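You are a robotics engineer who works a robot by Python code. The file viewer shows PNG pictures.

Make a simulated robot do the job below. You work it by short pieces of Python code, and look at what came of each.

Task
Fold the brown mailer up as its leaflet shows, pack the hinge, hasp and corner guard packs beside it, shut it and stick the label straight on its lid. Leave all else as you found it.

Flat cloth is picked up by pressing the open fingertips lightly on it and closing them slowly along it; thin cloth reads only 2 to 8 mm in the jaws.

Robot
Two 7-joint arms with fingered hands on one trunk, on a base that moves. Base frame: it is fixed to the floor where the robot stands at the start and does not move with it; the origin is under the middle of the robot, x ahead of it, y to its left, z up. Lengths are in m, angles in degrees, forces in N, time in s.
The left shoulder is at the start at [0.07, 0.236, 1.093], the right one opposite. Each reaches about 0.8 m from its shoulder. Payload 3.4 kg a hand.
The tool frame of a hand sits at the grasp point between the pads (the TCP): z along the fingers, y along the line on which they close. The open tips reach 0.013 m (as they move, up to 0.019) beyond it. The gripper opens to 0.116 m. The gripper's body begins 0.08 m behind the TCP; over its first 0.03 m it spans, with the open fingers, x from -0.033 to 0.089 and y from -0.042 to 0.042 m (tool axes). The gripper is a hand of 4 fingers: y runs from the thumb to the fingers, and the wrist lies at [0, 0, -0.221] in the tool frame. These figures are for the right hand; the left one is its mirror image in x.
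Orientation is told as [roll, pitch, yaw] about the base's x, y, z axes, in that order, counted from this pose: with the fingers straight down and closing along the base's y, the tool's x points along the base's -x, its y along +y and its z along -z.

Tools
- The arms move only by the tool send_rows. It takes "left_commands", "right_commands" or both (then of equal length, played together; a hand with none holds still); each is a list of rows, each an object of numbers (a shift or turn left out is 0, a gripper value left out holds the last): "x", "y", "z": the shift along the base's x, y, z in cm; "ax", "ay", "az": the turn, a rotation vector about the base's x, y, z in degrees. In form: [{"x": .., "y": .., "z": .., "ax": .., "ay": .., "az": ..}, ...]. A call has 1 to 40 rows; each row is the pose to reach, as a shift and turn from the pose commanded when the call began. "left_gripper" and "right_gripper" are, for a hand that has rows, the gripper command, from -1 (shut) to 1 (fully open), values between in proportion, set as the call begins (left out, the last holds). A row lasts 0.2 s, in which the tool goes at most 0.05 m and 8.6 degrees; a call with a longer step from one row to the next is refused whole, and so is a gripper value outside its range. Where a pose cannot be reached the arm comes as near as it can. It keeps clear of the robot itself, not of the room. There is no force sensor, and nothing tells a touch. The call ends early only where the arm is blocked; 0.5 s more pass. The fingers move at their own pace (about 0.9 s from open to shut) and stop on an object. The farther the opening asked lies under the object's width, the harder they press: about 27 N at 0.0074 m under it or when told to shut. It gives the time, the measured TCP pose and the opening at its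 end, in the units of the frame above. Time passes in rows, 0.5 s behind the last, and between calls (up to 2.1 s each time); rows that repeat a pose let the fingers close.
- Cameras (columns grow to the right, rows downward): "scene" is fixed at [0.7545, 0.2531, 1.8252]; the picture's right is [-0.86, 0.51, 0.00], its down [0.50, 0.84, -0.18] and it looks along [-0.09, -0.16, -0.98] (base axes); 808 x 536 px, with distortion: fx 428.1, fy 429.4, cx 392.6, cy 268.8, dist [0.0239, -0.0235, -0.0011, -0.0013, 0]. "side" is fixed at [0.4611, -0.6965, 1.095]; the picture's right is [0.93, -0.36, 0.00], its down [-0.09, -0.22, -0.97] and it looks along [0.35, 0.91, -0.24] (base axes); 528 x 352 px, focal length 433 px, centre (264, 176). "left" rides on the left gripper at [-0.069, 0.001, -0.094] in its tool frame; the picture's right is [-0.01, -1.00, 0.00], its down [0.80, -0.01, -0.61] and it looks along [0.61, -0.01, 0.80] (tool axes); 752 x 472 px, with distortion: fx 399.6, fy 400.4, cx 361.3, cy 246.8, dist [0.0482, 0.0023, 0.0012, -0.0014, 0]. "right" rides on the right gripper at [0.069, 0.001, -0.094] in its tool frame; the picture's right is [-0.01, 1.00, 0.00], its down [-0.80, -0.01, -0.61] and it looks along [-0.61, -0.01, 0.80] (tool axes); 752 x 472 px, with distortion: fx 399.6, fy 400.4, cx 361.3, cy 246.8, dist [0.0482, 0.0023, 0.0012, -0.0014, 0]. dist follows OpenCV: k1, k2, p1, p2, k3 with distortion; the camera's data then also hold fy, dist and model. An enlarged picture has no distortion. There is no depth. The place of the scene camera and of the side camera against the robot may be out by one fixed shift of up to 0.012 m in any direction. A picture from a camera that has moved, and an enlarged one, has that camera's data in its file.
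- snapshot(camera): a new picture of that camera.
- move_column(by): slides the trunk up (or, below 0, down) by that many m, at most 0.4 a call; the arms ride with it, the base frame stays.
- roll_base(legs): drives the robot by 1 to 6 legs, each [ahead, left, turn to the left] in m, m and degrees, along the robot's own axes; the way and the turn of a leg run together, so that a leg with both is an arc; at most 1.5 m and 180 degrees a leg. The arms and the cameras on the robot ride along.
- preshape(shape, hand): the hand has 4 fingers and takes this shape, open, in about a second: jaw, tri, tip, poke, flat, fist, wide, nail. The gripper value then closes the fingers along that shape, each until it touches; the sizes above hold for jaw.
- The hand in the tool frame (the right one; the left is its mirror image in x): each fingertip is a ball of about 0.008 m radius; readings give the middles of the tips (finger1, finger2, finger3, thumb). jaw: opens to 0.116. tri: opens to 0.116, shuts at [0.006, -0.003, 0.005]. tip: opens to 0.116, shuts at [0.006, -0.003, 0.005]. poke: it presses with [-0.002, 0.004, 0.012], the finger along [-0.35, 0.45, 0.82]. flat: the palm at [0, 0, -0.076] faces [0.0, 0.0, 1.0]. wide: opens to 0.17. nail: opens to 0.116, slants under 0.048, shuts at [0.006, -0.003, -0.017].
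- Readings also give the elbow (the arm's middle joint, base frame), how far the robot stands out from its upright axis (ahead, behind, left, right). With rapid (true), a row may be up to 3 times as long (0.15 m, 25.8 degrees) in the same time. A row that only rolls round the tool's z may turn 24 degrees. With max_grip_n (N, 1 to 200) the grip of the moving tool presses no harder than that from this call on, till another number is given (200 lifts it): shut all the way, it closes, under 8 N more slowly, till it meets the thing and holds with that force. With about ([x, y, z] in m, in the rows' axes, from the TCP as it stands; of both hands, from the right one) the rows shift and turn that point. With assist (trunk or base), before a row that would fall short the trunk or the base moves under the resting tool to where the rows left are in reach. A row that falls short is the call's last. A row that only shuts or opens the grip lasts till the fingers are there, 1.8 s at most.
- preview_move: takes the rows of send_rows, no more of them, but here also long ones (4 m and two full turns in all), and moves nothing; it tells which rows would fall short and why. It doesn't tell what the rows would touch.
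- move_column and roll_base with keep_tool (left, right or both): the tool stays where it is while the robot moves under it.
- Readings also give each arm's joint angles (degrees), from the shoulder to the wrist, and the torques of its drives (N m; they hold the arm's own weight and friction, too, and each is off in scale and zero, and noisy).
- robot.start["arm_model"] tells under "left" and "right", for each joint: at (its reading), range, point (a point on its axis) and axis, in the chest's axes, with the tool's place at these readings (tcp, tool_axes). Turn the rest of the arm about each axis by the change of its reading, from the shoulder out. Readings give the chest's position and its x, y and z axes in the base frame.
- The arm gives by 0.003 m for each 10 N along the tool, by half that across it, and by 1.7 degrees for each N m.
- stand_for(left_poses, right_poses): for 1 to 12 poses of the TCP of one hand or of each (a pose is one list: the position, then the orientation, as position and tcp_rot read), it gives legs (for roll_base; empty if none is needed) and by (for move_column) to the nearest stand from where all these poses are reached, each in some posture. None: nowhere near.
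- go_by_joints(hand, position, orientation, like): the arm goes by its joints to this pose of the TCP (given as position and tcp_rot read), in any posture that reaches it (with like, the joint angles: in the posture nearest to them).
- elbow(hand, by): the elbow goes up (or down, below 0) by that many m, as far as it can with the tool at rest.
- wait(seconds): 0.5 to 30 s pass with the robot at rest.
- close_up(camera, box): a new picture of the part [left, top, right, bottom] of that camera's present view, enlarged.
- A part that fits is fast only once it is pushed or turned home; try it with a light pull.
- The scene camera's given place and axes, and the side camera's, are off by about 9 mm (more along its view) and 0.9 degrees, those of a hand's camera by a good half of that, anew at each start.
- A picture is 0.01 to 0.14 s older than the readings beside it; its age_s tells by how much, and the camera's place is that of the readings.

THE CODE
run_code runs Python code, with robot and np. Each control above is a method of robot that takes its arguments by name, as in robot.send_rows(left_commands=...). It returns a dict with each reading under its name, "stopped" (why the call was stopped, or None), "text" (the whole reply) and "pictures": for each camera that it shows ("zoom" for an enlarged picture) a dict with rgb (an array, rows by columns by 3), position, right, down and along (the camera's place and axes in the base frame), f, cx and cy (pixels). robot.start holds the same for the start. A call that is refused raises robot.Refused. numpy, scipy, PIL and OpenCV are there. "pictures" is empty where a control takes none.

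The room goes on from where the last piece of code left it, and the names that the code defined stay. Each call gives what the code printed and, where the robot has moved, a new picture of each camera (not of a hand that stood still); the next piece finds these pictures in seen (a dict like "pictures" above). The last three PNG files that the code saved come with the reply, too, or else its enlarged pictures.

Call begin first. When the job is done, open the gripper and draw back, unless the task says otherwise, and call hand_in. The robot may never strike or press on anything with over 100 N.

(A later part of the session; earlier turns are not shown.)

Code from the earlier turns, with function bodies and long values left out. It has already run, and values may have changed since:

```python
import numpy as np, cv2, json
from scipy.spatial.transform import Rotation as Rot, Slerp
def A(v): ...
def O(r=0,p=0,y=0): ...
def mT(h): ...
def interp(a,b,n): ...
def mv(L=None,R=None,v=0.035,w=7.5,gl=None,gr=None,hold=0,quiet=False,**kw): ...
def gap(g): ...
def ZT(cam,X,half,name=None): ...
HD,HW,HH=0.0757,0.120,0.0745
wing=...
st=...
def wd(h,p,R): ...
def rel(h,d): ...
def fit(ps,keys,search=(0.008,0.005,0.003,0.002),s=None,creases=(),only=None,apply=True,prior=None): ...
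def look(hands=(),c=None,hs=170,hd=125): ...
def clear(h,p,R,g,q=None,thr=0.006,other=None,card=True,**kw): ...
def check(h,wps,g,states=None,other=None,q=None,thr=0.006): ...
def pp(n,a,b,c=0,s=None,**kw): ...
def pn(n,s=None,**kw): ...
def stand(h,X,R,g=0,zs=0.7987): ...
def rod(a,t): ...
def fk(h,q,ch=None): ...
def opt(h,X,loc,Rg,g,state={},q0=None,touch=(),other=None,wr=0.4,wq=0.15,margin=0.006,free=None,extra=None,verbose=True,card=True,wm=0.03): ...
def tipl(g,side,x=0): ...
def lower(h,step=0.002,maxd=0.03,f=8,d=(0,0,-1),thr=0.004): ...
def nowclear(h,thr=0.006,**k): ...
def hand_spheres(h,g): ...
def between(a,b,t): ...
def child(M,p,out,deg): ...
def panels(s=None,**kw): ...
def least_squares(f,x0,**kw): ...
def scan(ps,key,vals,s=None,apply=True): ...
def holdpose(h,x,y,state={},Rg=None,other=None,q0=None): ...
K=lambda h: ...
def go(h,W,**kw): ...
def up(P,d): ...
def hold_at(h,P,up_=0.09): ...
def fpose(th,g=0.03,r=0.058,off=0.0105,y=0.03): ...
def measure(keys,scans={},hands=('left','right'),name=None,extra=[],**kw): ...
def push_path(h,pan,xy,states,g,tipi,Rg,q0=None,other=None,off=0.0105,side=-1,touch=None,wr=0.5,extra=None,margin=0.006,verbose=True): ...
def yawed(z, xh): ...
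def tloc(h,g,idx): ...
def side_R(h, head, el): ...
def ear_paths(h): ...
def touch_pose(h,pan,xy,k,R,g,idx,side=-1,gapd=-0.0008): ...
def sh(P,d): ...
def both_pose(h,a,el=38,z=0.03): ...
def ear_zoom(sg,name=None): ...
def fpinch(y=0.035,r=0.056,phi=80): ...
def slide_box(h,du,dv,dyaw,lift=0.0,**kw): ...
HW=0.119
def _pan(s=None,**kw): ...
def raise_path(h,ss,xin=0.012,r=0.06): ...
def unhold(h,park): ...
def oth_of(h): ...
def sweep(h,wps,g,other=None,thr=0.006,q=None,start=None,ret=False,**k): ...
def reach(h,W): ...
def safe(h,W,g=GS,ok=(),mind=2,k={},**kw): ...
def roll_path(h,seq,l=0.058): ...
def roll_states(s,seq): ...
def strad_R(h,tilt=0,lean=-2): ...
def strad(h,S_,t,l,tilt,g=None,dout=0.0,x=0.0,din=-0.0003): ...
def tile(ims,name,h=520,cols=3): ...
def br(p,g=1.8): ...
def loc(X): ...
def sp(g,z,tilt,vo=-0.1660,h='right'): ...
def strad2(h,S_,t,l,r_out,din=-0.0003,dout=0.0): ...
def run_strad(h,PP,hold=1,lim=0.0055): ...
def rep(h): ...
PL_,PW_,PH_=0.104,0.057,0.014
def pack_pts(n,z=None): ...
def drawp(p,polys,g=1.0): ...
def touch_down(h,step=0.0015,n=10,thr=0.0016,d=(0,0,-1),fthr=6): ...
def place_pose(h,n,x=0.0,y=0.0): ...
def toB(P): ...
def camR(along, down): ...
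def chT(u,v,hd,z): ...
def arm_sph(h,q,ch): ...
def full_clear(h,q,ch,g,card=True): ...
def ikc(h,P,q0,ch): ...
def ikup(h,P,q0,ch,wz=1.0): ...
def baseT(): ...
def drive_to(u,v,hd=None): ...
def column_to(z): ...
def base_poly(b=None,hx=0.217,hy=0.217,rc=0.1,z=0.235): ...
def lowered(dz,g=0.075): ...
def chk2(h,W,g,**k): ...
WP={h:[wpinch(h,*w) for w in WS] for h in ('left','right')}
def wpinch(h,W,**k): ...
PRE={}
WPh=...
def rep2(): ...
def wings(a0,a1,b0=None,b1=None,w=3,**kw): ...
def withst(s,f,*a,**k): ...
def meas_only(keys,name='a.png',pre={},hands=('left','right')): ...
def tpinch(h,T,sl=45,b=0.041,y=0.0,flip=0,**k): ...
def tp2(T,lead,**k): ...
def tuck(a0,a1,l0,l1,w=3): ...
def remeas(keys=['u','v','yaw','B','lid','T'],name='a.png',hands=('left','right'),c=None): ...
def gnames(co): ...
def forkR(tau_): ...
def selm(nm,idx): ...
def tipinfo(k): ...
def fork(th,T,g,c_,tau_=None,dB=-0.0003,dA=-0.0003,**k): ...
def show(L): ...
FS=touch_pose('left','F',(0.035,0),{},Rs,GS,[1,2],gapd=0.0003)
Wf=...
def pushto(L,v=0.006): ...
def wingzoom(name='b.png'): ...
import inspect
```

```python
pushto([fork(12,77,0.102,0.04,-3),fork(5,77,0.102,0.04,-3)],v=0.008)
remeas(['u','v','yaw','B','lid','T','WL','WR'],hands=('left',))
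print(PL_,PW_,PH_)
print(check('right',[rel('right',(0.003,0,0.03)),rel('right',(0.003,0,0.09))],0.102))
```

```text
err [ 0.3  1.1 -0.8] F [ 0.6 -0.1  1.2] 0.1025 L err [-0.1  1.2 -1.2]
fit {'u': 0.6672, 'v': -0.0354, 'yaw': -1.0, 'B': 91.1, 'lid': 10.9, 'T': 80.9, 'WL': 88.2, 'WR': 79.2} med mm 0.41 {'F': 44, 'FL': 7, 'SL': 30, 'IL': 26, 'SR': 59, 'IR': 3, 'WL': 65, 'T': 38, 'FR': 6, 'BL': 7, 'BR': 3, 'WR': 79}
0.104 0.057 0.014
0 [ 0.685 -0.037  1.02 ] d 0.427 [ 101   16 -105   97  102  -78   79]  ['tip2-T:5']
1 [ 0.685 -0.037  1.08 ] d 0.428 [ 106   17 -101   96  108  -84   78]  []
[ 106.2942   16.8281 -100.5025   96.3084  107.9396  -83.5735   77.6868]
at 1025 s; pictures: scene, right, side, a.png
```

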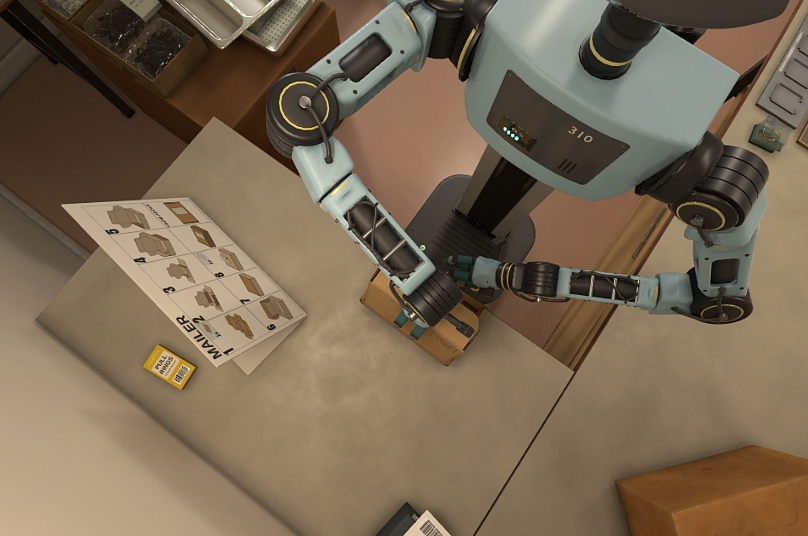

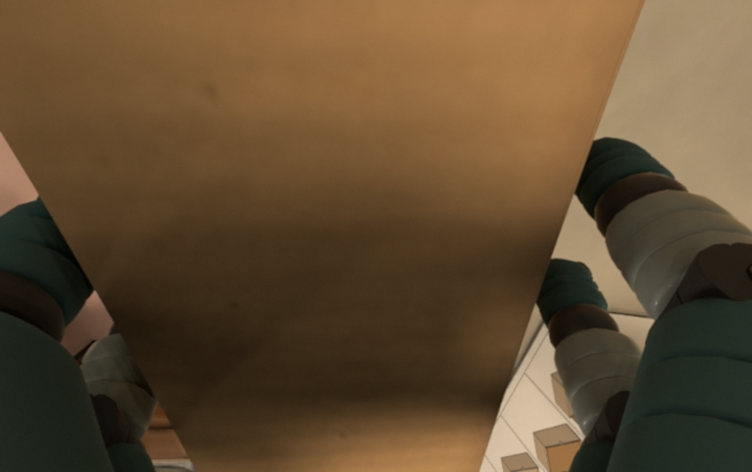

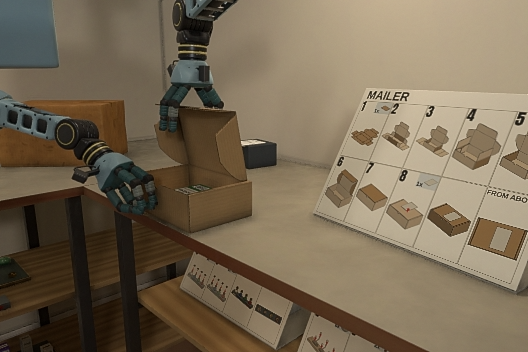

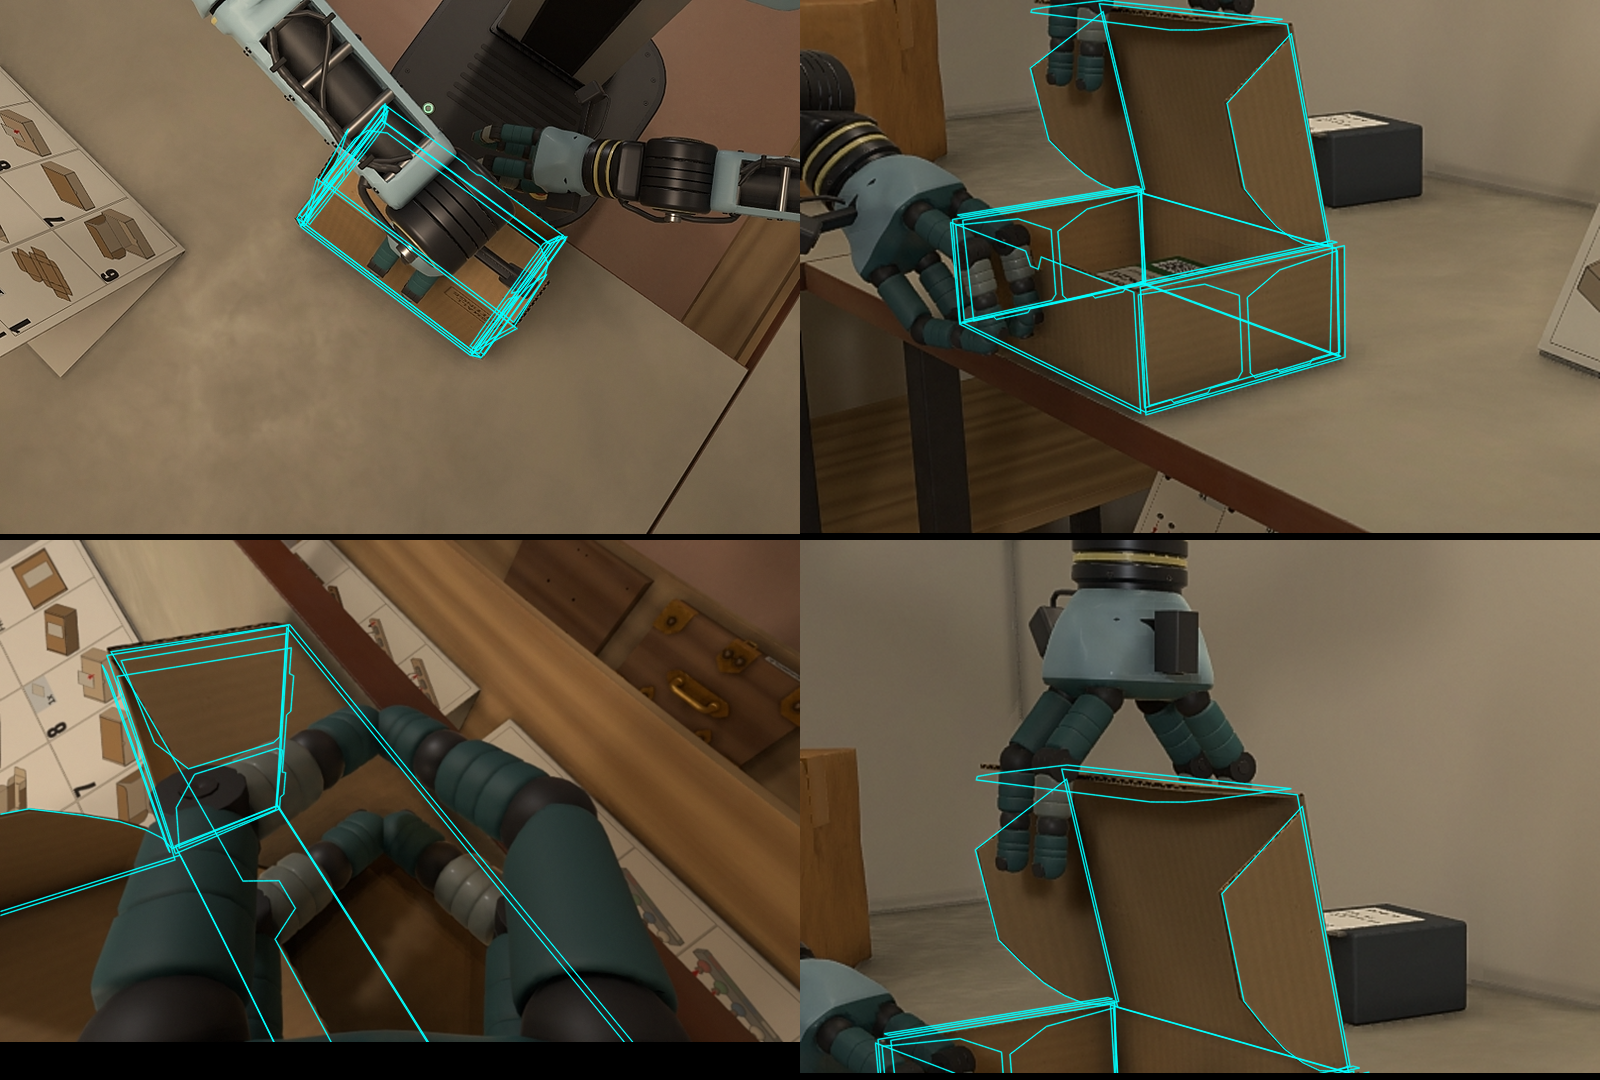

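```python
st['T']=77
go('right',[rel('right',(-0.003,0,0.002)),rel('right',(-0.003,0,0.04)),rel('right',(-0.003,0,0.10))],v=0.012,quiet=True)
print([ (w[0].round(3)) for w in Wf])
safe('left',Wf[::-1][1:] if np.linalg.norm(Wf[-1][0]-FS[0])<1e-3 else Wf[::-1],ok=('F',),v=0.02)
for pit,a,b in ((45,0.085,0.04),(35,0.085,0.04),(30,0.09,0.04),(20,0.09,0.04)):
    print('pit',pit,a,b)
    for h,n in (('right','WR'),('left','WL')):
        for W,lead in ((82,0),(100,-5),(118,-10)):
            P=wpinch(h,W,pit=pit,a=a,b=b,lead=lead)
            print(' ',h,W,P[0].round(3),'d',wd(h,*P),'camz %.2f'%((P[1]@A([0.069 if h=='right' else -0.069,0,0]))[2]),clear(h,*P,0.02 if W<90 else 0.003,None,0.008,**{n:W}))
```

```text
[array([0.62, 0.19, 0.93]), array([0.57, 0.16, 0.88]), array([0.535, 0.07 , 0.85 ]), array([ 0.537, -0.026,  0.839]), array([ 0.562, -0.036,  0.836])]
pit 45 0.085 0.04
  right 82 [ 0.679 -0.151  0.95 ] d 0.262 camz -0.06 ['tip0-WR:8']
  right 100 [ 0.679 -0.137  0.95 ] d 0.285 camz -0.06 ['tip0-WR:-2', 'prox1-T:4']
  right 118 [ 0.683 -0.125  0.951] d 0.317 camz -0.06 ['tip0-WR:-3', 'prox1-T:-5']
  left 82 [0.683 0.079 0.95 ] d 0.263 camz -0.06 ['tip1-WL:8']
  left 100 [0.682 0.066 0.95 ] d 0.283 camz -0.06 ['tip0-WL:-2', 'prox1-T:4']
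  left 118 [0.686 0.053 0.951] d 0.314 camz -0.06 ['tip0-WL:-3', 'prox1-T:-5']
pit 35 0.085 0.04
  right 82 [ 0.679 -0.151  0.949] d 0.278 camz -0.06 []
  right 100 [ 0.679 -0.137  0.949] d 0.302 camz -0.06 ['tip0-WR:-1']
  right 118 [ 0.683 -0.125  0.95 ] d 0.336 camz -0.06 ['tip0-WR:-3']
  left 82 [0.682 0.079 0.949] d 0.278 camz -0.06 []
  left 100 [0.682 0.066 0.949] d 0.299 camz -0.06 ['tip0-WL:-1']
  left 118 [0.686 0.053 0.95 ] d 0.331 camz -0.06 ['tip0-WL:-3']
pit 30 0.09 0.04
  right 82 [ 0.677 -0.151  0.954] d 0.284 camz -0.07 ['tip1-WR:8']
  right 100 [ 0.677 -0.137  0.954] d 0.309 camz -0.07 ['tip2-WR:-1']
  right 118 [ 0.682 -0.124  0.955] d 0.343 camz -0.07 ['tip2-WR:-2']
  left 82 [0.681 0.08  0.954] d 0.284 camz -0.07 ['tip1-WL:8']
  left 100 [0.681 0.066 0.954] d 0.306 camz -0.07 ['tip0-WL:-1']
  left 118 [0.685 0.053 0.955] d 0.339 camz -0.07 ['tip2-WL:-2']
pit 20 0.09 0.04
  right 82 [ 0.677 -0.151  0.953] d 0.313 camz -0.07 ['cam-SR:8', 'tip1-WR:8']
  right 100 [ 0.677 -0.137  0.953] d 0.337 camz -0.07 ['cam-F:6', 'tip2-WR:-1']
  right 118 [ 0.681 -0.124  0.954] d 0.371 camz -0.07 ['cam-F:2', 'tip2-WR:-2']
  left 82 [0.681 0.08  0.953] d 0.313 camz -0.07 ['cam-SL:8', 'tip1-WL:8']
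  left 100 [0.681 0.066 0.953] d 0.334 camz -0.07 ['cam-F:6', 'tip0-WL:-1']
  left 118 [0.684 0.053 0.954] d 0.366 camz -0.07 ['cam-F:2', 'tip2-WL:-2']
at 1033 s; pictures: scene, right, left, side
```

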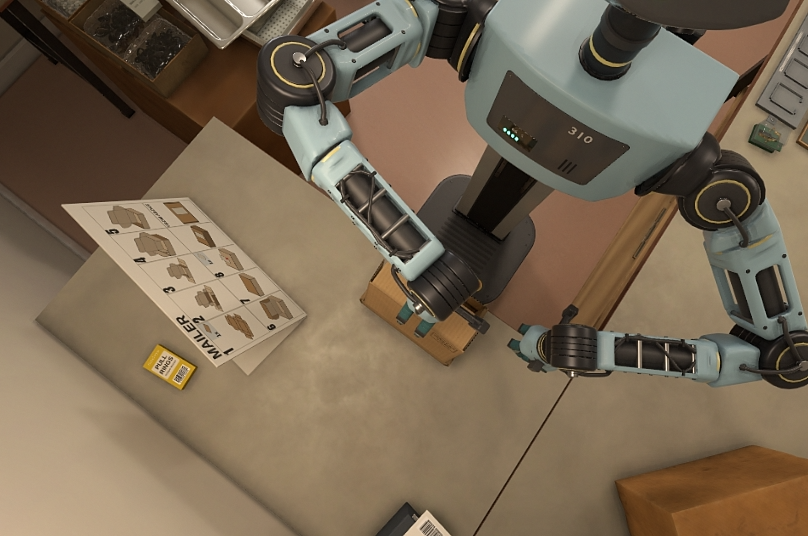

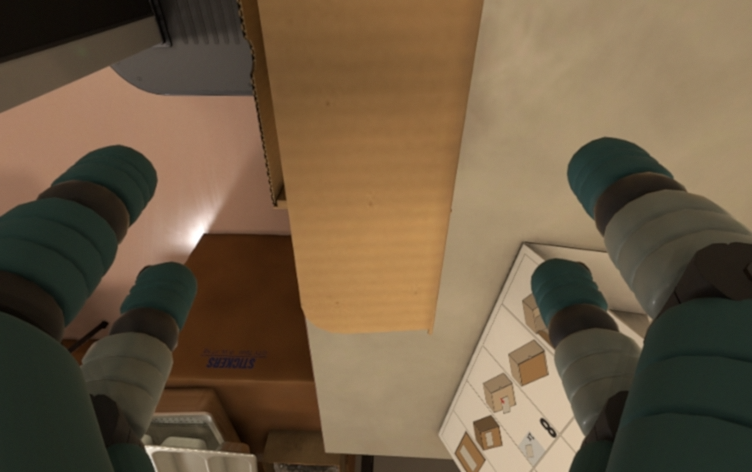

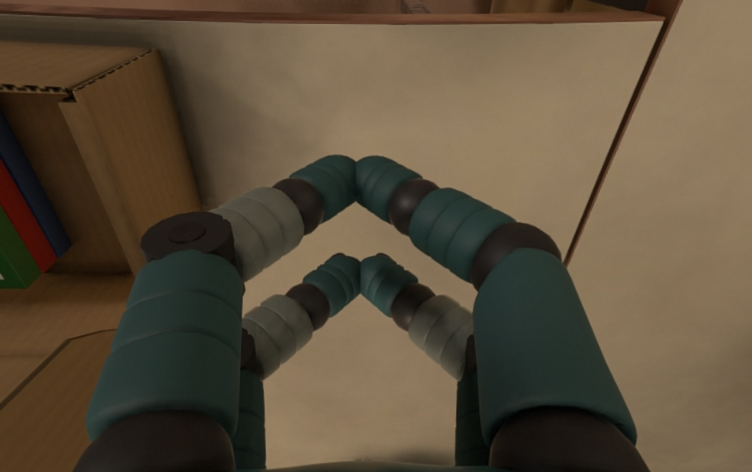

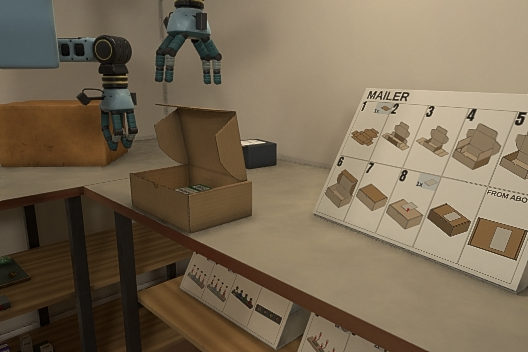

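```python
remeas(['u','v','yaw','B','lid','T','WL','WR'],hands=('left','right'))
def WPq(h,W,th,**k): return wpinch(h,W,pit=33,a=0.094,b=0.036,lid=th+90-st['B'],**k)
th0=st['lid']+st['B']-90
for h,n in (('right','WR'),('left','WL')):
    for W,th in ((st[n],th0),(92,th0),(92,30),(92,42),(92,50)):
        P=WPq(h,W,th);print(h,round(W),round(th),P[0].round(3),'d',wd(h,*P),clear(h,*P,0.003 if W>91 else 0.03,None,0.010,**{n:W,'lid':th+90-st['B']}))
```

```text
fit {'u': 0.6682, 'v': -0.0342, 'yaw': -0.6, 'B': 92.1, 'lid': 8.3, 'T': 72.1, 'WL': 85.1, 'WR': 82.0} med mm 0.28 {'F': 91, 'SL': 59, 'IL': 34, 'SR': 44, 'IR': 3, 'WL': 68, 'WR': 72, 'T': 53, 'FR': 4, 'FL': 4, 'BL': 12, 'BR': 3}
right 82 10 [ 0.683 -0.149  0.96 ] d 0.272 []
right 92 10 [ 0.683 -0.142  0.96 ] d 0.288 ['tip1-WR:-1']
right 92 30 [ 0.657 -0.142  0.936] d 0.353 ['tip3-WR:-1']
right 92 42 [ 0.645 -0.142  0.917] d 0.409 ['prox0-F:4', 'prox3-SR:10', 'tip0-WR:-1']
right 92 50 [ 0.64  -0.142  0.904] d 0.45 ['cam-table:-5', 'cam-floor:4', 'prox0-F:-10', 'cam-FR:7', 'mid3-SR:-0', 'mid3-RR:-1', 'mid3-IR:3', 'tip0-WR:-1']
left 85 10 [0.686 0.078 0.96 ] d 0.275 []
left 92 10 [0.685 0.073 0.96 ] d 0.286 ['tip1-WL:-1']
left 92 30 [0.659 0.073 0.936] d 0.35 ['tip1-WL:-1']
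left 92 42 [0.648 0.074 0.917] d 0.406 ['prox0-F:4', 'prox3-SL:10', 'tip3-WL:-1']
left 92 50 [0.642 0.074 0.904] d 0.447 ['cam-table:-6', 'cam-floor:4', 'prox0-F:-10', 'cam-FL:7', 'mid3-SL:-0', 'mid3-RL:-1', 'mid3-IL:3', 'tip1-WL:-1']
at 1033 s; pictures: a.png
```

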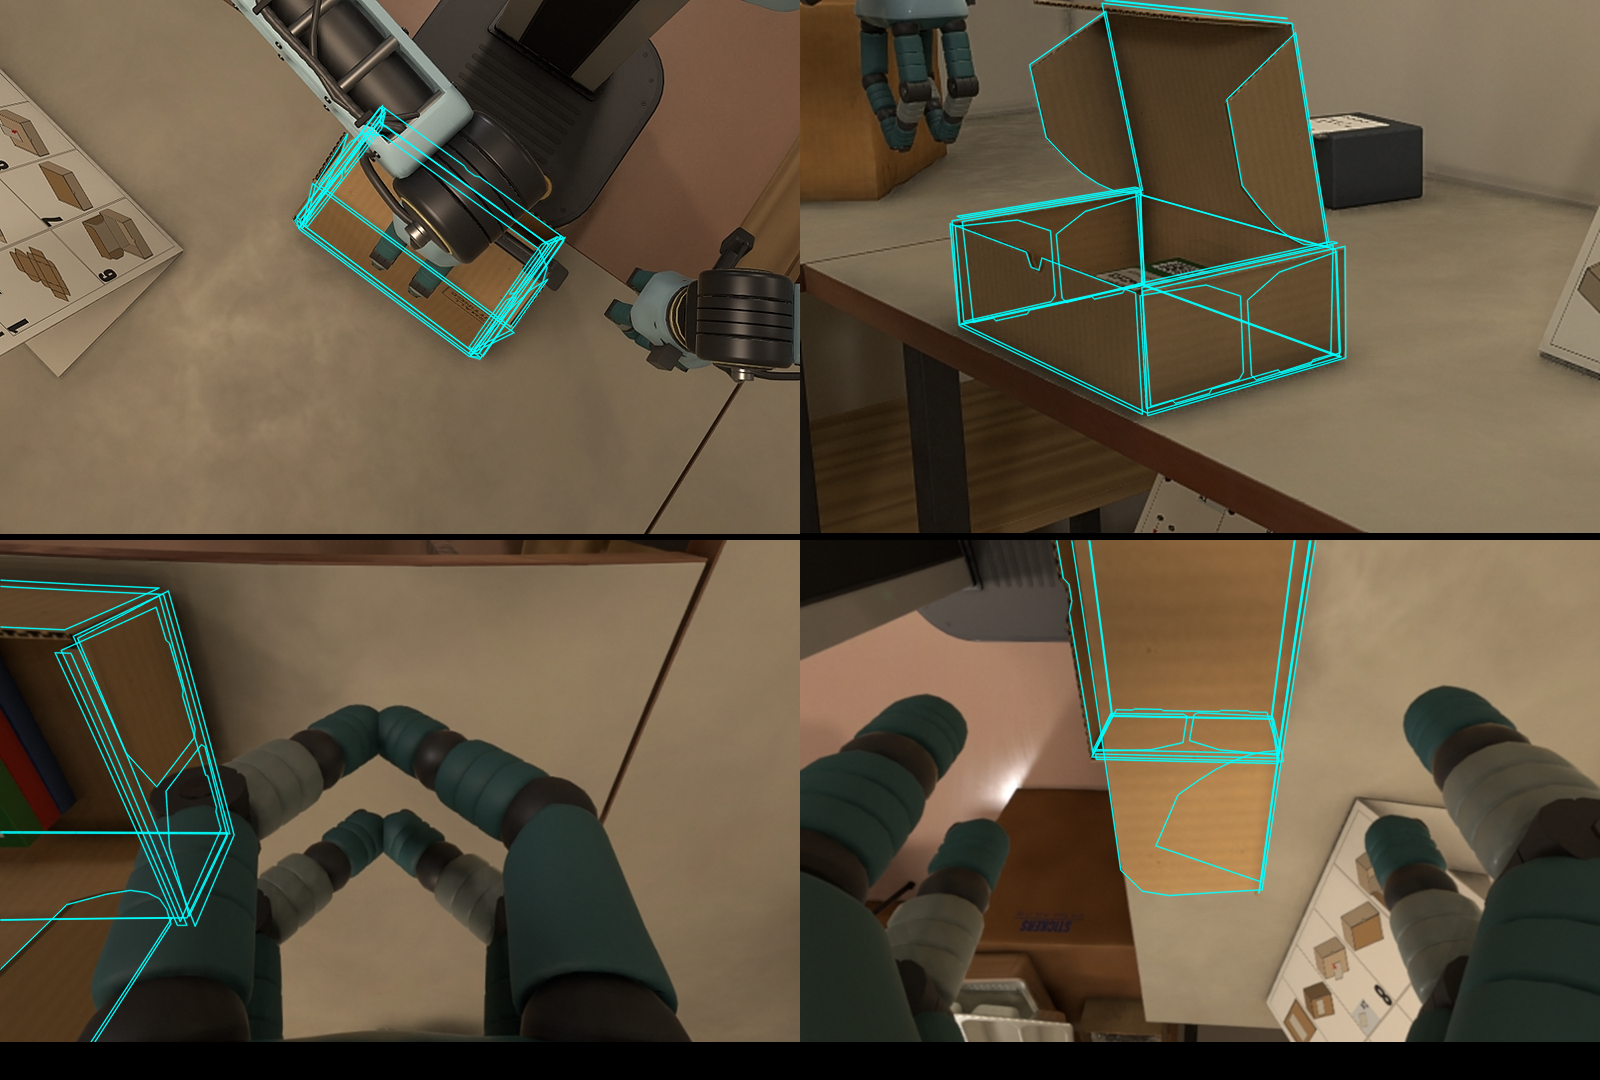

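```python
def WPq(h,W,th,pit=42,a=0.094,b=0.04,**k): return wpinch(h,W,pit=pit,a=a,b=b,lid=th+90-st['B'],**k)
for pit,a,b in ((40,0.094,0.04),(44,0.094,0.04),(48,0.09,0.04),(40,0.10,0.04),(44,0.094,0.034),(52,0.09,0.04)):
    print(pit,a,b)
    h,n='right','WR'
    for W,th,g in ((st[n],th0,0.03),(91,th0,0.003),(91,44,0.003),(91,48,0.003),(91,48,0.02)):
        P=WPq(h,W,th,pit,a,b);print('  ',round(W),round(th),P[0].round(3),'d',wd(h,*P),clear(h,*P,g,None,0.010,**{n:W,'lid':th+90-st['B']}))
```

```text
40 0.094 0.04
   82 10 [ 0.68  -0.149  0.96 ] d 0.259 []
   91 10 [ 0.679 -0.143  0.96 ] d 0.273 ['tip0-WR:-1']
   91 44 [ 0.641 -0.142  0.912] d 0.394 ['prox0-F:4', 'mid3-SR:8', 'mid3-RR:7', 'tip3-IR:9', 'tip3-WR:-1']
   91 48 [ 0.638 -0.142  0.905] d 0.414 ['prox0-F:-7', 'mid3-FR:8', 'mid3-SR:1', 'mid3-RR:0', 'tip3-IR:3', 'tip3-WR:-1']
   91 48 [ 0.638 -0.142  0.905] d 0.414 ['prox0-F:-7', 'tip3-SR:4', 'tip3-RR:3', 'tip3-IR:8', 'tip2-WR:8']
44 0.094 0.04
   82 10 [ 0.68  -0.149  0.961] d 0.255 ['prox1-T:9']
   91 10 [ 0.68  -0.143  0.96 ] d 0.269 ['tip0-WR:-1', 'prox1-T:6']
   91 44 [ 0.641 -0.142  0.912] d 0.379 ['prox0-F:8', 'mid3-SR:8', 'mid3-RR:7', 'tip3-IR:9', 'tip3-WR:-1', 'prox1-T:6']
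   91 48 [ 0.638 -0.142  0.905] d 0.399 ['prox0-F:-3', 'mid3-FR:9', 'mid3-SR:1', 'mid3-RR:1', 'tip3-IR:3', 'tip1-WR:-1', 'prox1-T:6']
   91 48 [ 0.638 -0.142  0.905] d 0.399 ['prox0-F:-2', 'tip3-SR:3', 'tip3-RR:3', 'tip3-IR:8', 'tip1-WR:8', 'prox1-T:6']
48 0.09 0.04
   82 10 [ 0.681 -0.149  0.957] d 0.256 ['prox1-T:7']
   91 10 [ 0.68  -0.143  0.957] d 0.269 ['tip0-WR:-0', 'prox1-T:3']
   91 44 [ 0.644 -0.142  0.91 ] d 0.368 ['prox0-F:9', 'mid3-SR:6', 'tip3-RR:5', 'tip3-IR:6', 'tip2-WR:-1', 'prox1-T:3']
   91 48 [ 0.641 -0.142  0.903] d 0.388 ['prox0-F:-2', 'mid3-FR:7', 'mid3-SR:-1', 'tip3-RR:-2', 'tip3-IR:0', 'tip0-WR:-1', 'prox1-T:3']
   91 48 [ 0.641 -0.142  0.903] d 0.388 ['prox0-F:-1', 'tip3-SR:1', 'tip3-RR:1', 'tip3-IR:6', 'tip0-WR:8', 'prox1-T:3']
40 0.1 0.04
   82 10 [ 0.679 -0.149  0.966] d 0.254 ['prox1-T:9']
   91 10 [ 0.678 -0.143  0.966] d 0.269 ['tip0-WR:-1', 'prox1-T:6']
   91 44 [ 0.637 -0.142  0.916] d 0.389 ['prox0-F:8', 'tip0-WR:-1', 'prox1-T:6']
   91 48 [ 0.634 -0.142  0.909] d 0.41 ['prox0-F:-2', 'mid3-SR:5', 'mid3-RR:4', 'tip3-IR:7', 'tip3-WR:-1', 'prox1-T:6']
   91 48 [ 0.634 -0.142  0.909] d 0.41 ['prox0-F:-2', 'tip3-SR:7', 'tip3-RR:7', 'tip2-WR:8', 'prox1-T:6']
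44 0.094 0.034
   82 10 [ 0.686 -0.149  0.962] d 0.258 ['prox1-T:5']
   91 10 [ 0.685 -0.143  0.962] d 0.271 ['nail1-lid:10', 'tip0-WR:-1', 'prox1-T:1']
   91 44 [ 0.645 -0.142  0.916] d 0.376 ['nail1-lid:10', 'tip3-WR:-1', 'prox1-T:1']
   91 48 [ 0.642 -0.142  0.91 ] d 0.396 ['prox0-F:2', 'mid3-SR:6', 'mid3-RR:5', 'tip3-IR:7', 'nail1-lid:10', 'tip1-WR:-1', 'prox1-T:1']
   91 48 [ 0.642 -0.142  0.91 ] d 0.396 ['prox0-F:1', 'tip3-SR:8', 'tip3-RR:7', 'nail1-lid:10', 'tip1-WR:8', 'prox1-T:1']
52 0.09 0.04
   82 10 [ 0.681 -0.149  0.957] d 0.255 ['prox1-T:1']
   91 10 [ 0.681 -0.143  0.957] d 0.267 ['tip0-WR:-1', 'prox1-T:-2']
   91 44 [ 0.644 -0.142  0.91 ] d 0.354 ['tip3-SR:6', 'tip3-RR:5', 'tip3-IR:7', 'tip3-WR:-0', 'prox1-T:-2']
   91 48 [ 0.641 -0.142  0.903] d 0.373 ['prox0-F:3', 'mid3-FR:7', 'mid3-SR:-1', 'tip3-RR:-2', 'tip3-IR:0', 'tip3-WR:-1', 'prox1-T:-2']
   91 48 [ 0.641 -0.142  0.903] d 0.373 ['prox0-F:3', 'tip3-SR:1', 'tip3-RR:1', 'tip3-IR:6', 'tip0-WR:8', 'prox1-T:-2']
at 1033 s; pictures: none, as the robot has not moved
```

```python
def WPq(h,W,th,pit=41,a=0.096,b=0.038,**k): return wpinch(h,W,pit=pit,a=a,b=b,lid=th+90-st['B'],**k)
drive_to(0.21,-0.036,0)
print(baseT())
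def back(P,d): return (P[0]-P[1][:,2]*d,P[1])
PRw=WPq('right',st['WR']+2,th0);PLw=WPq('left',st['WL'],th0)
WRa=[(A([0.60,-0.12,1.10]),O(0,0,-45)),(A([0.60,-0.19,1.06]),between((PRw[1][:,2],PRw[1]),(PRw[1][:,2],PRw[1]),0) if False else interp((A([0,0,0.]),O(0,0,0)),(A([0,0,0.]),PRw[1]),2)[0][1]),back(PRw,0.075),PRw]
WLa=[(A([0.58,0.17,1.03]),interp((A([0,0,0.]),O(0,0,180)),(A([0,0,0.]),PLw[1]),2)[0][1]),back(PLw,0.075),PLw]
for h,W,n in (('right',WRa,'WR'),('left',WLa,'WL')):
    q=check(h,W,0.03);sweep(h,W,0.03)
    check(h,[WPq(h,91,t) for t in (th0,20,32,43)],0.003,states=[{n:91,'lid':t+90-st['B']} for t in (th0,20,32,43)],q=q)
    print(reach(h,W+[WPq(h,91,t) for t in (th0,20,32,43)]))
```

```text
base [ 0.21  -0.039  0.2  ] None
[ 0.2099 -0.0389  0.2   ]
0 [ 0.6  -0.12  1.1 ] d 0.356 [109  36 -98 116 105 -87  33]  []
1 [ 0.6  -0.19  1.06] d 0.221 [ 109   57 -109  144   65  -78   -2] IKERR 0.011 []
2 [ 0.617 -0.153  1.001] d 0.23 [  79   45 -121  144   -5  -93   17] IKERR 0.005 []
3 [ 0.681 -0.148  0.963] d 0.298 [  78   43 -119  130   -3  -80   18]  []
0 [ 0.681 -0.143  0.963] d 0.308 [  75   38 -116  128    0  -88   21]  ['tip0-WR:-1']
1 [ 0.667 -0.143  0.951] d 0.319 [  71   35 -122  125  -16  -95   27]  ['tip1-WR:-1']
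2 [ 0.652 -0.142  0.935] d 0.354 [  64   29 -129  116  -31 -104   33]  ['tip0-WR:-1']
3 [ 0.642 -0.142  0.917] d 0.4 [  58   23 -132  104  -41 -110   38]  ['tip1-WR:-1']
right hand would fall short: row 2, 3, 4 (row 2: joint 4 at its end (1 is at the shoulder); short by 0.009 m and 6.0 degrees; another posture of the arm reaches the last pose; with assist the robot looks for a place from which the rows are in reach)
right fingertips at the last pose, as now bent (base frame): [[0.628, 0.175, 0.899], [0.627, 0.175, 0.937], [0.671, 0.065, 0.936], [0.672, 0.066, 0.899]]
False
0 [0.58 0.17 1.03] d 0.194 [ 89  72 -97 144  59 -78 -17] IKERR 0.034 []
1 [0.619 0.084 1.001] d 0.23 [ 112   20 -147  144   11  -88   51] IKERR 0.004 []
2 [0.684 0.078 0.963] d 0.3 [ 106   21 -147  129    8  -77   48]  []
0 [0.683 0.074 0.963] d 0.307 [ 104   19 -143  128   14  -82   49]  ['tip1-WL:-1']
1 [0.669 0.074 0.951] d 0.318 [  96   14 -147  125    4  -96   55]  ['tip3-WL:-1']
2 [0.654 0.074 0.935] d 0.352 [  81   14 -147  117  -13 -109   53]  ['tip1-WL:-1']
3 [0.644 0.074 0.917] d 0.398 [  67   15 -144  105  -29 -115   48]  ['tip1-WL:-1']
left hand would fall short: row 1, 2, 3 (row 1: joint 4 at its end (1 is at the shoulder); short by 0.044 m and 13.0 degrees; another posture of the arm reaches the last pose; with assist the robot looks for a place from which the rows are in reach)
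left fingertips at the last pose, as now bent (base frame): [[0.57, 0.316, 0.899], [0.567, 0.317, 0.937], [0.562, 0.327, 0.937], [0.565, 0.326, 0.9]]
False
at 1035 s; pictures: scene, right, left, side
```

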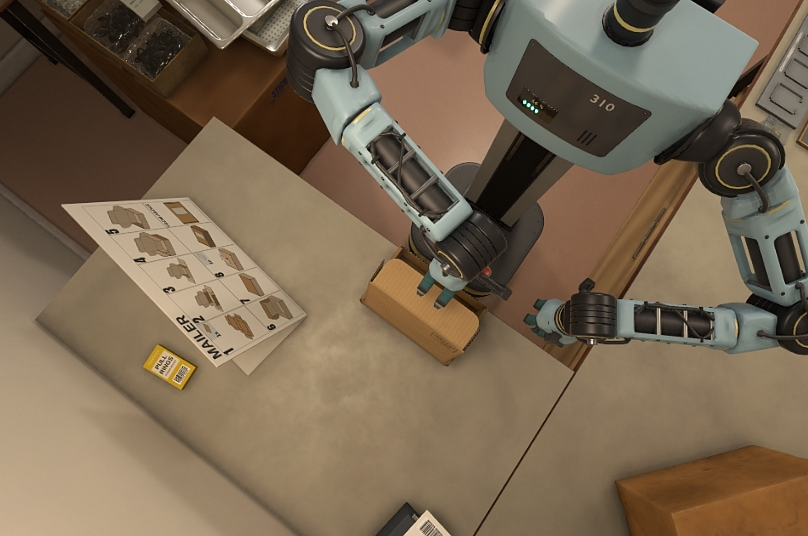

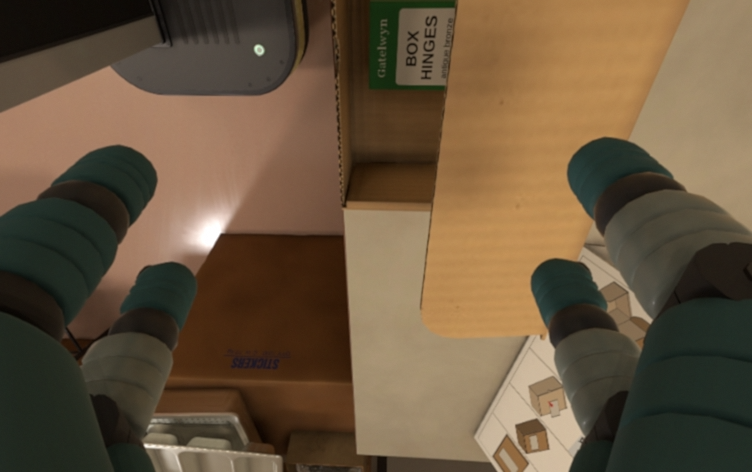

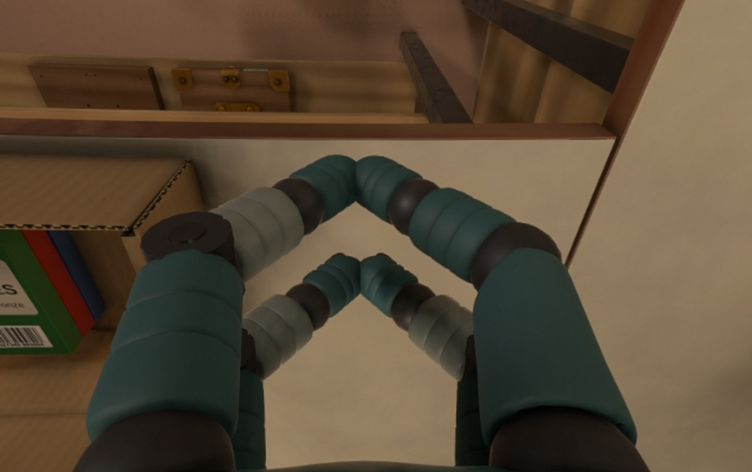

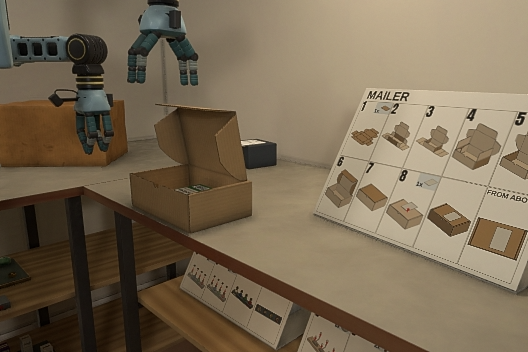

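```python
drive_to(0.11,-0.036,0)
column_to(1.21)
print(mT('right')[0],mT('left')[0])
def mid_R(Ra,Rb,t): return Ra@Rot.from_rotvec(Rot.from_matrix(Ra.T@Rb).as_rotvec()*t).as_matrix()
WRa=[(A([0.55,-0.12,1.02]),mid_R(O(0,0,-45),PRw[1],0.15)),(A([0.59,-0.16,1.01]),mid_R(O(0,0,0),PRw[1],0.6)),back(PRw,0.075),PRw]
WLa=[(A([0.56,0.13,0.99]),mid_R(O(0,0,180),PLw[1],0.5)),back(PLw,0.075),PLw]
for h,W,n in (('right',WRa,'WR'),('left',WLa,'WL')):
    q=check(h,W,0.03);sweep(h,W,0.03)
    check(h,[WPq(h,91,t) for t in (th0,20,32,43)],0.003,states=[{n:91,'lid':t+90-st['B']} for t in (th0,20,32,43)],q=q)
    print(reach(h,W+[WPq(h,91,t) for t in (th0,20,32,43)]))
```

```text
base [ 0.112 -0.032  0.3  ] None
chest [0.117, 0.0149, 1.2099] None
[ 0.5192 -0.0318  1.0386] [0.4585 0.1924 0.8784]
0 [ 0.55 -0.12  1.02] d 0.372 [ 108   33 -104  112   93  -82   26]  []
1 [ 0.59 -0.16  1.01] d 0.298 [ 111   47 -115  130   58  -69   -1]  []
2 [ 0.617 -0.153  1.001] d 0.283 [ 103   44 -123  133   16  -73   17]  []
3 [ 0.681 -0.148  0.963] d 0.354 [  97   38 -123  116   14  -64   18]  []
0 [ 0.681 -0.143  0.963] d 0.362 [  95   34 -121  114   18  -71   21]  ['tip0-WR:-1']
1 [ 0.667 -0.143  0.951] d 0.357 [  90   32 -125  116    2  -80   30]  ['tip1-WR:-1']
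2 [ 0.652 -0.142  0.935] d 0.373 [  83   27 -130  112  -15  -90   38]  ['tip0-WR:-1']
3 [ 0.642 -0.142  0.917] d 0.407 [  75   22 -134  103  -26  -99   43]  ['tip1-WR:-1']
True
0 [0.56 0.13 0.99] d 0.281 [ 54  54 -59 134  48 -92 -25]  []
1 [0.619 0.084 1.001] d 0.287 [ 49  48 -70 132   5 -79 -17]  []
2 [0.684 0.078 0.963] d 0.359 [ 50  42 -72 115   4 -68 -19]  []
0 [0.683 0.074 0.963] d 0.365 [ 49  37 -71 114   2 -75 -15]  ['tip1-WL:-1']
1 [0.669 0.074 0.951] d 0.359 [ 44  39 -76 115 -16 -73  -6]  ['tip3-WL:-1']
2 [0.654 0.074 0.935] d 0.375 [ 38  38 -81 111 -39 -72   6]  ['tip1-WL:-1']
3 [0.644 0.074 0.917] d 0.408 [ 35  36 -85 102 -58 -73  18]  ['tip1-WL:-1']
True
at 1038 s; pictures: scene, right, left, side
```

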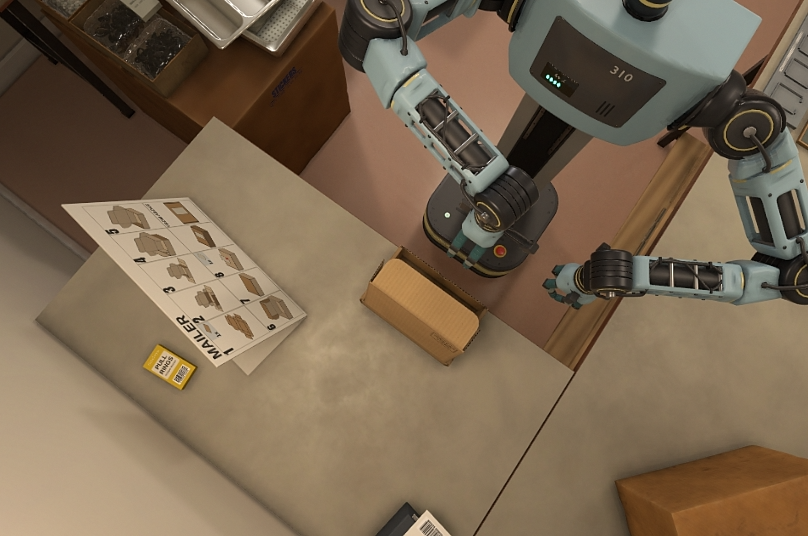

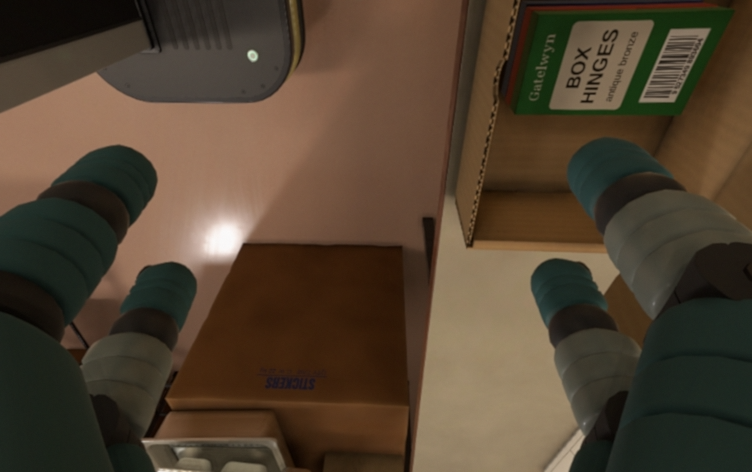

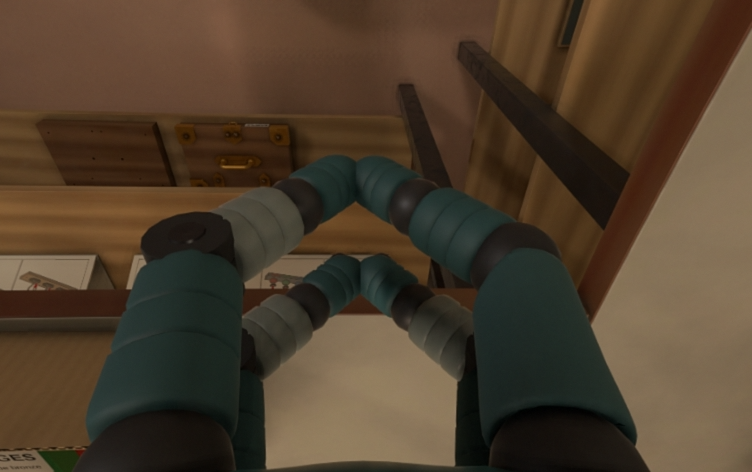

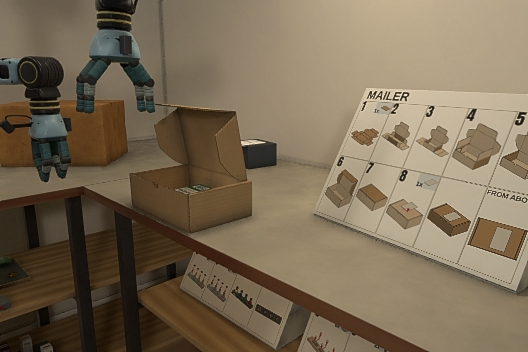

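```python
safe('right',WRa[:-1],g=0.03,gr=gap(0.03))
safe('left',WLa[:-1],g=0.03,gl=gap(0.03))
remeas(['u','v','yaw','B','lid','T','WL','WR']);rep2()
```

```text
fit {'u': 0.6685, 'v': -0.0336, 'yaw': -0.6, 'B': 92.3, 'lid': 8.2, 'T': 72.8, 'WL': 86.4, 'WR': 81.3} med mm 0.36 {'F': 92, 'FR': 6, 'FL': 5, 'SL': 40, 'IL': 27, 'SR': 49, 'IR': 1, 'WL': 58, 'T': 65, 'BL': 8, 'BR': 2, 'WR': 72}
l gap 0.0292 err [-0.9  2.7 -0.3] deg 0.2 tips y [0.0234, 0.0227, -0.0226, -0.0227]
r gap 0.0291 err [ 1.2 -1.6  0.5] deg 0.1 tips y [0.023, 0.0238, -0.0228, -0.0229]
at 1046 s; pictures: scene, right, left, side, a.png
```

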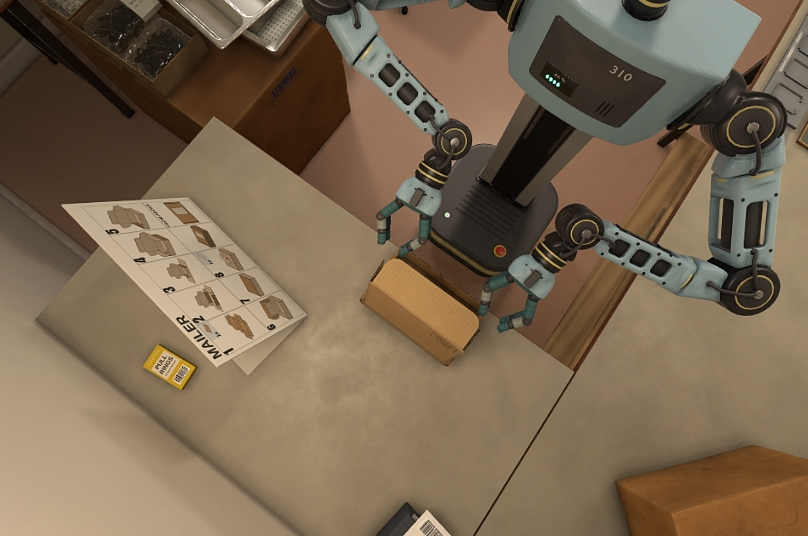

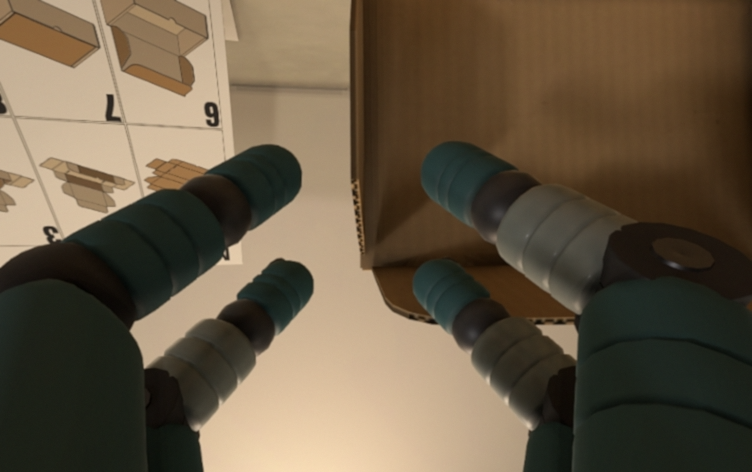

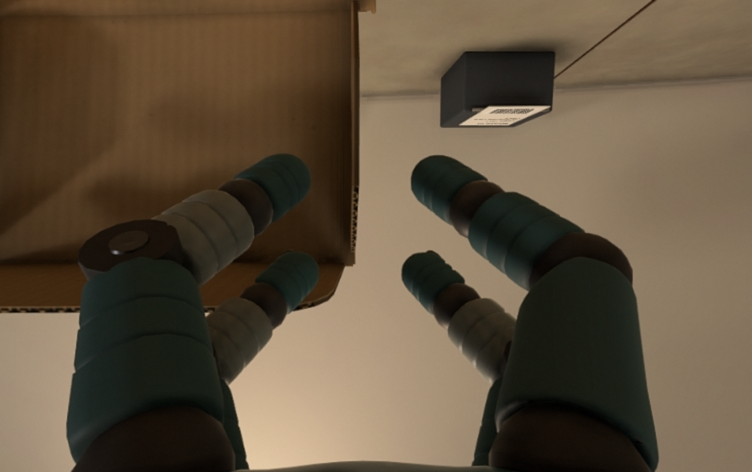

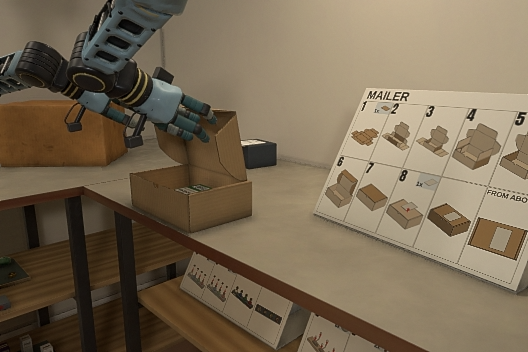

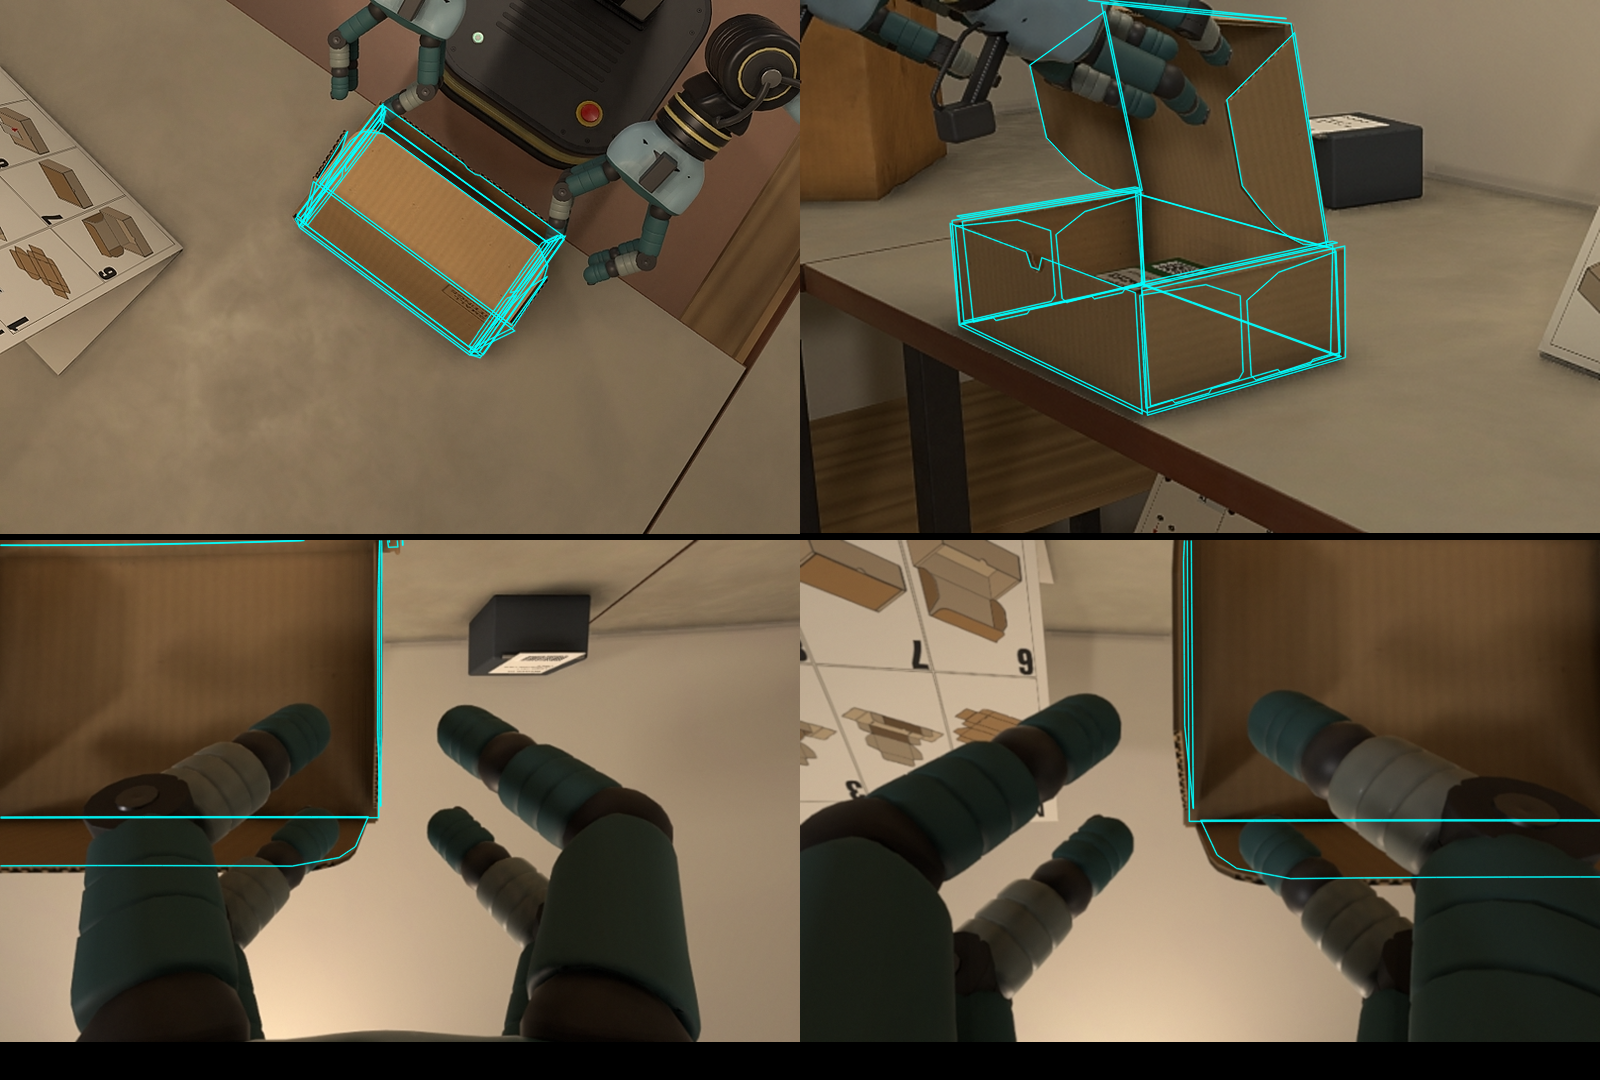

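```python
st['v']=-0.035;st['WR']=79.5
th0=st['lid']+st['B']-90
PRw=WPq('right',81,th0);PLw=WPq('left',86,th0)
mv(L=[back(PLw,0.04),PLw],R=[back(PRw,0.04),PRw],v=0.012,hold=1,quiet=True);rep2()
tile([br(ZT('side',pp('WR',0.04,0.09),70),1.5),br(ZT('scene',pp('lid',0.1,0),90),1.2)],'a.png',h=520,cols=2)
```

```text
l gap 0.0292 err [ 0.7  0.6 -1.5] deg 0.3 tips y [0.0234, 0.0227, -0.0226, -0.0227]
r gap 0.0291 err [-1.4 -1.5  0. ] deg 0.2 tips y [0.023, 0.0238, -0.0228, -0.0229]
at 1048 s; pictures: scene, right, left, side, a.png
```

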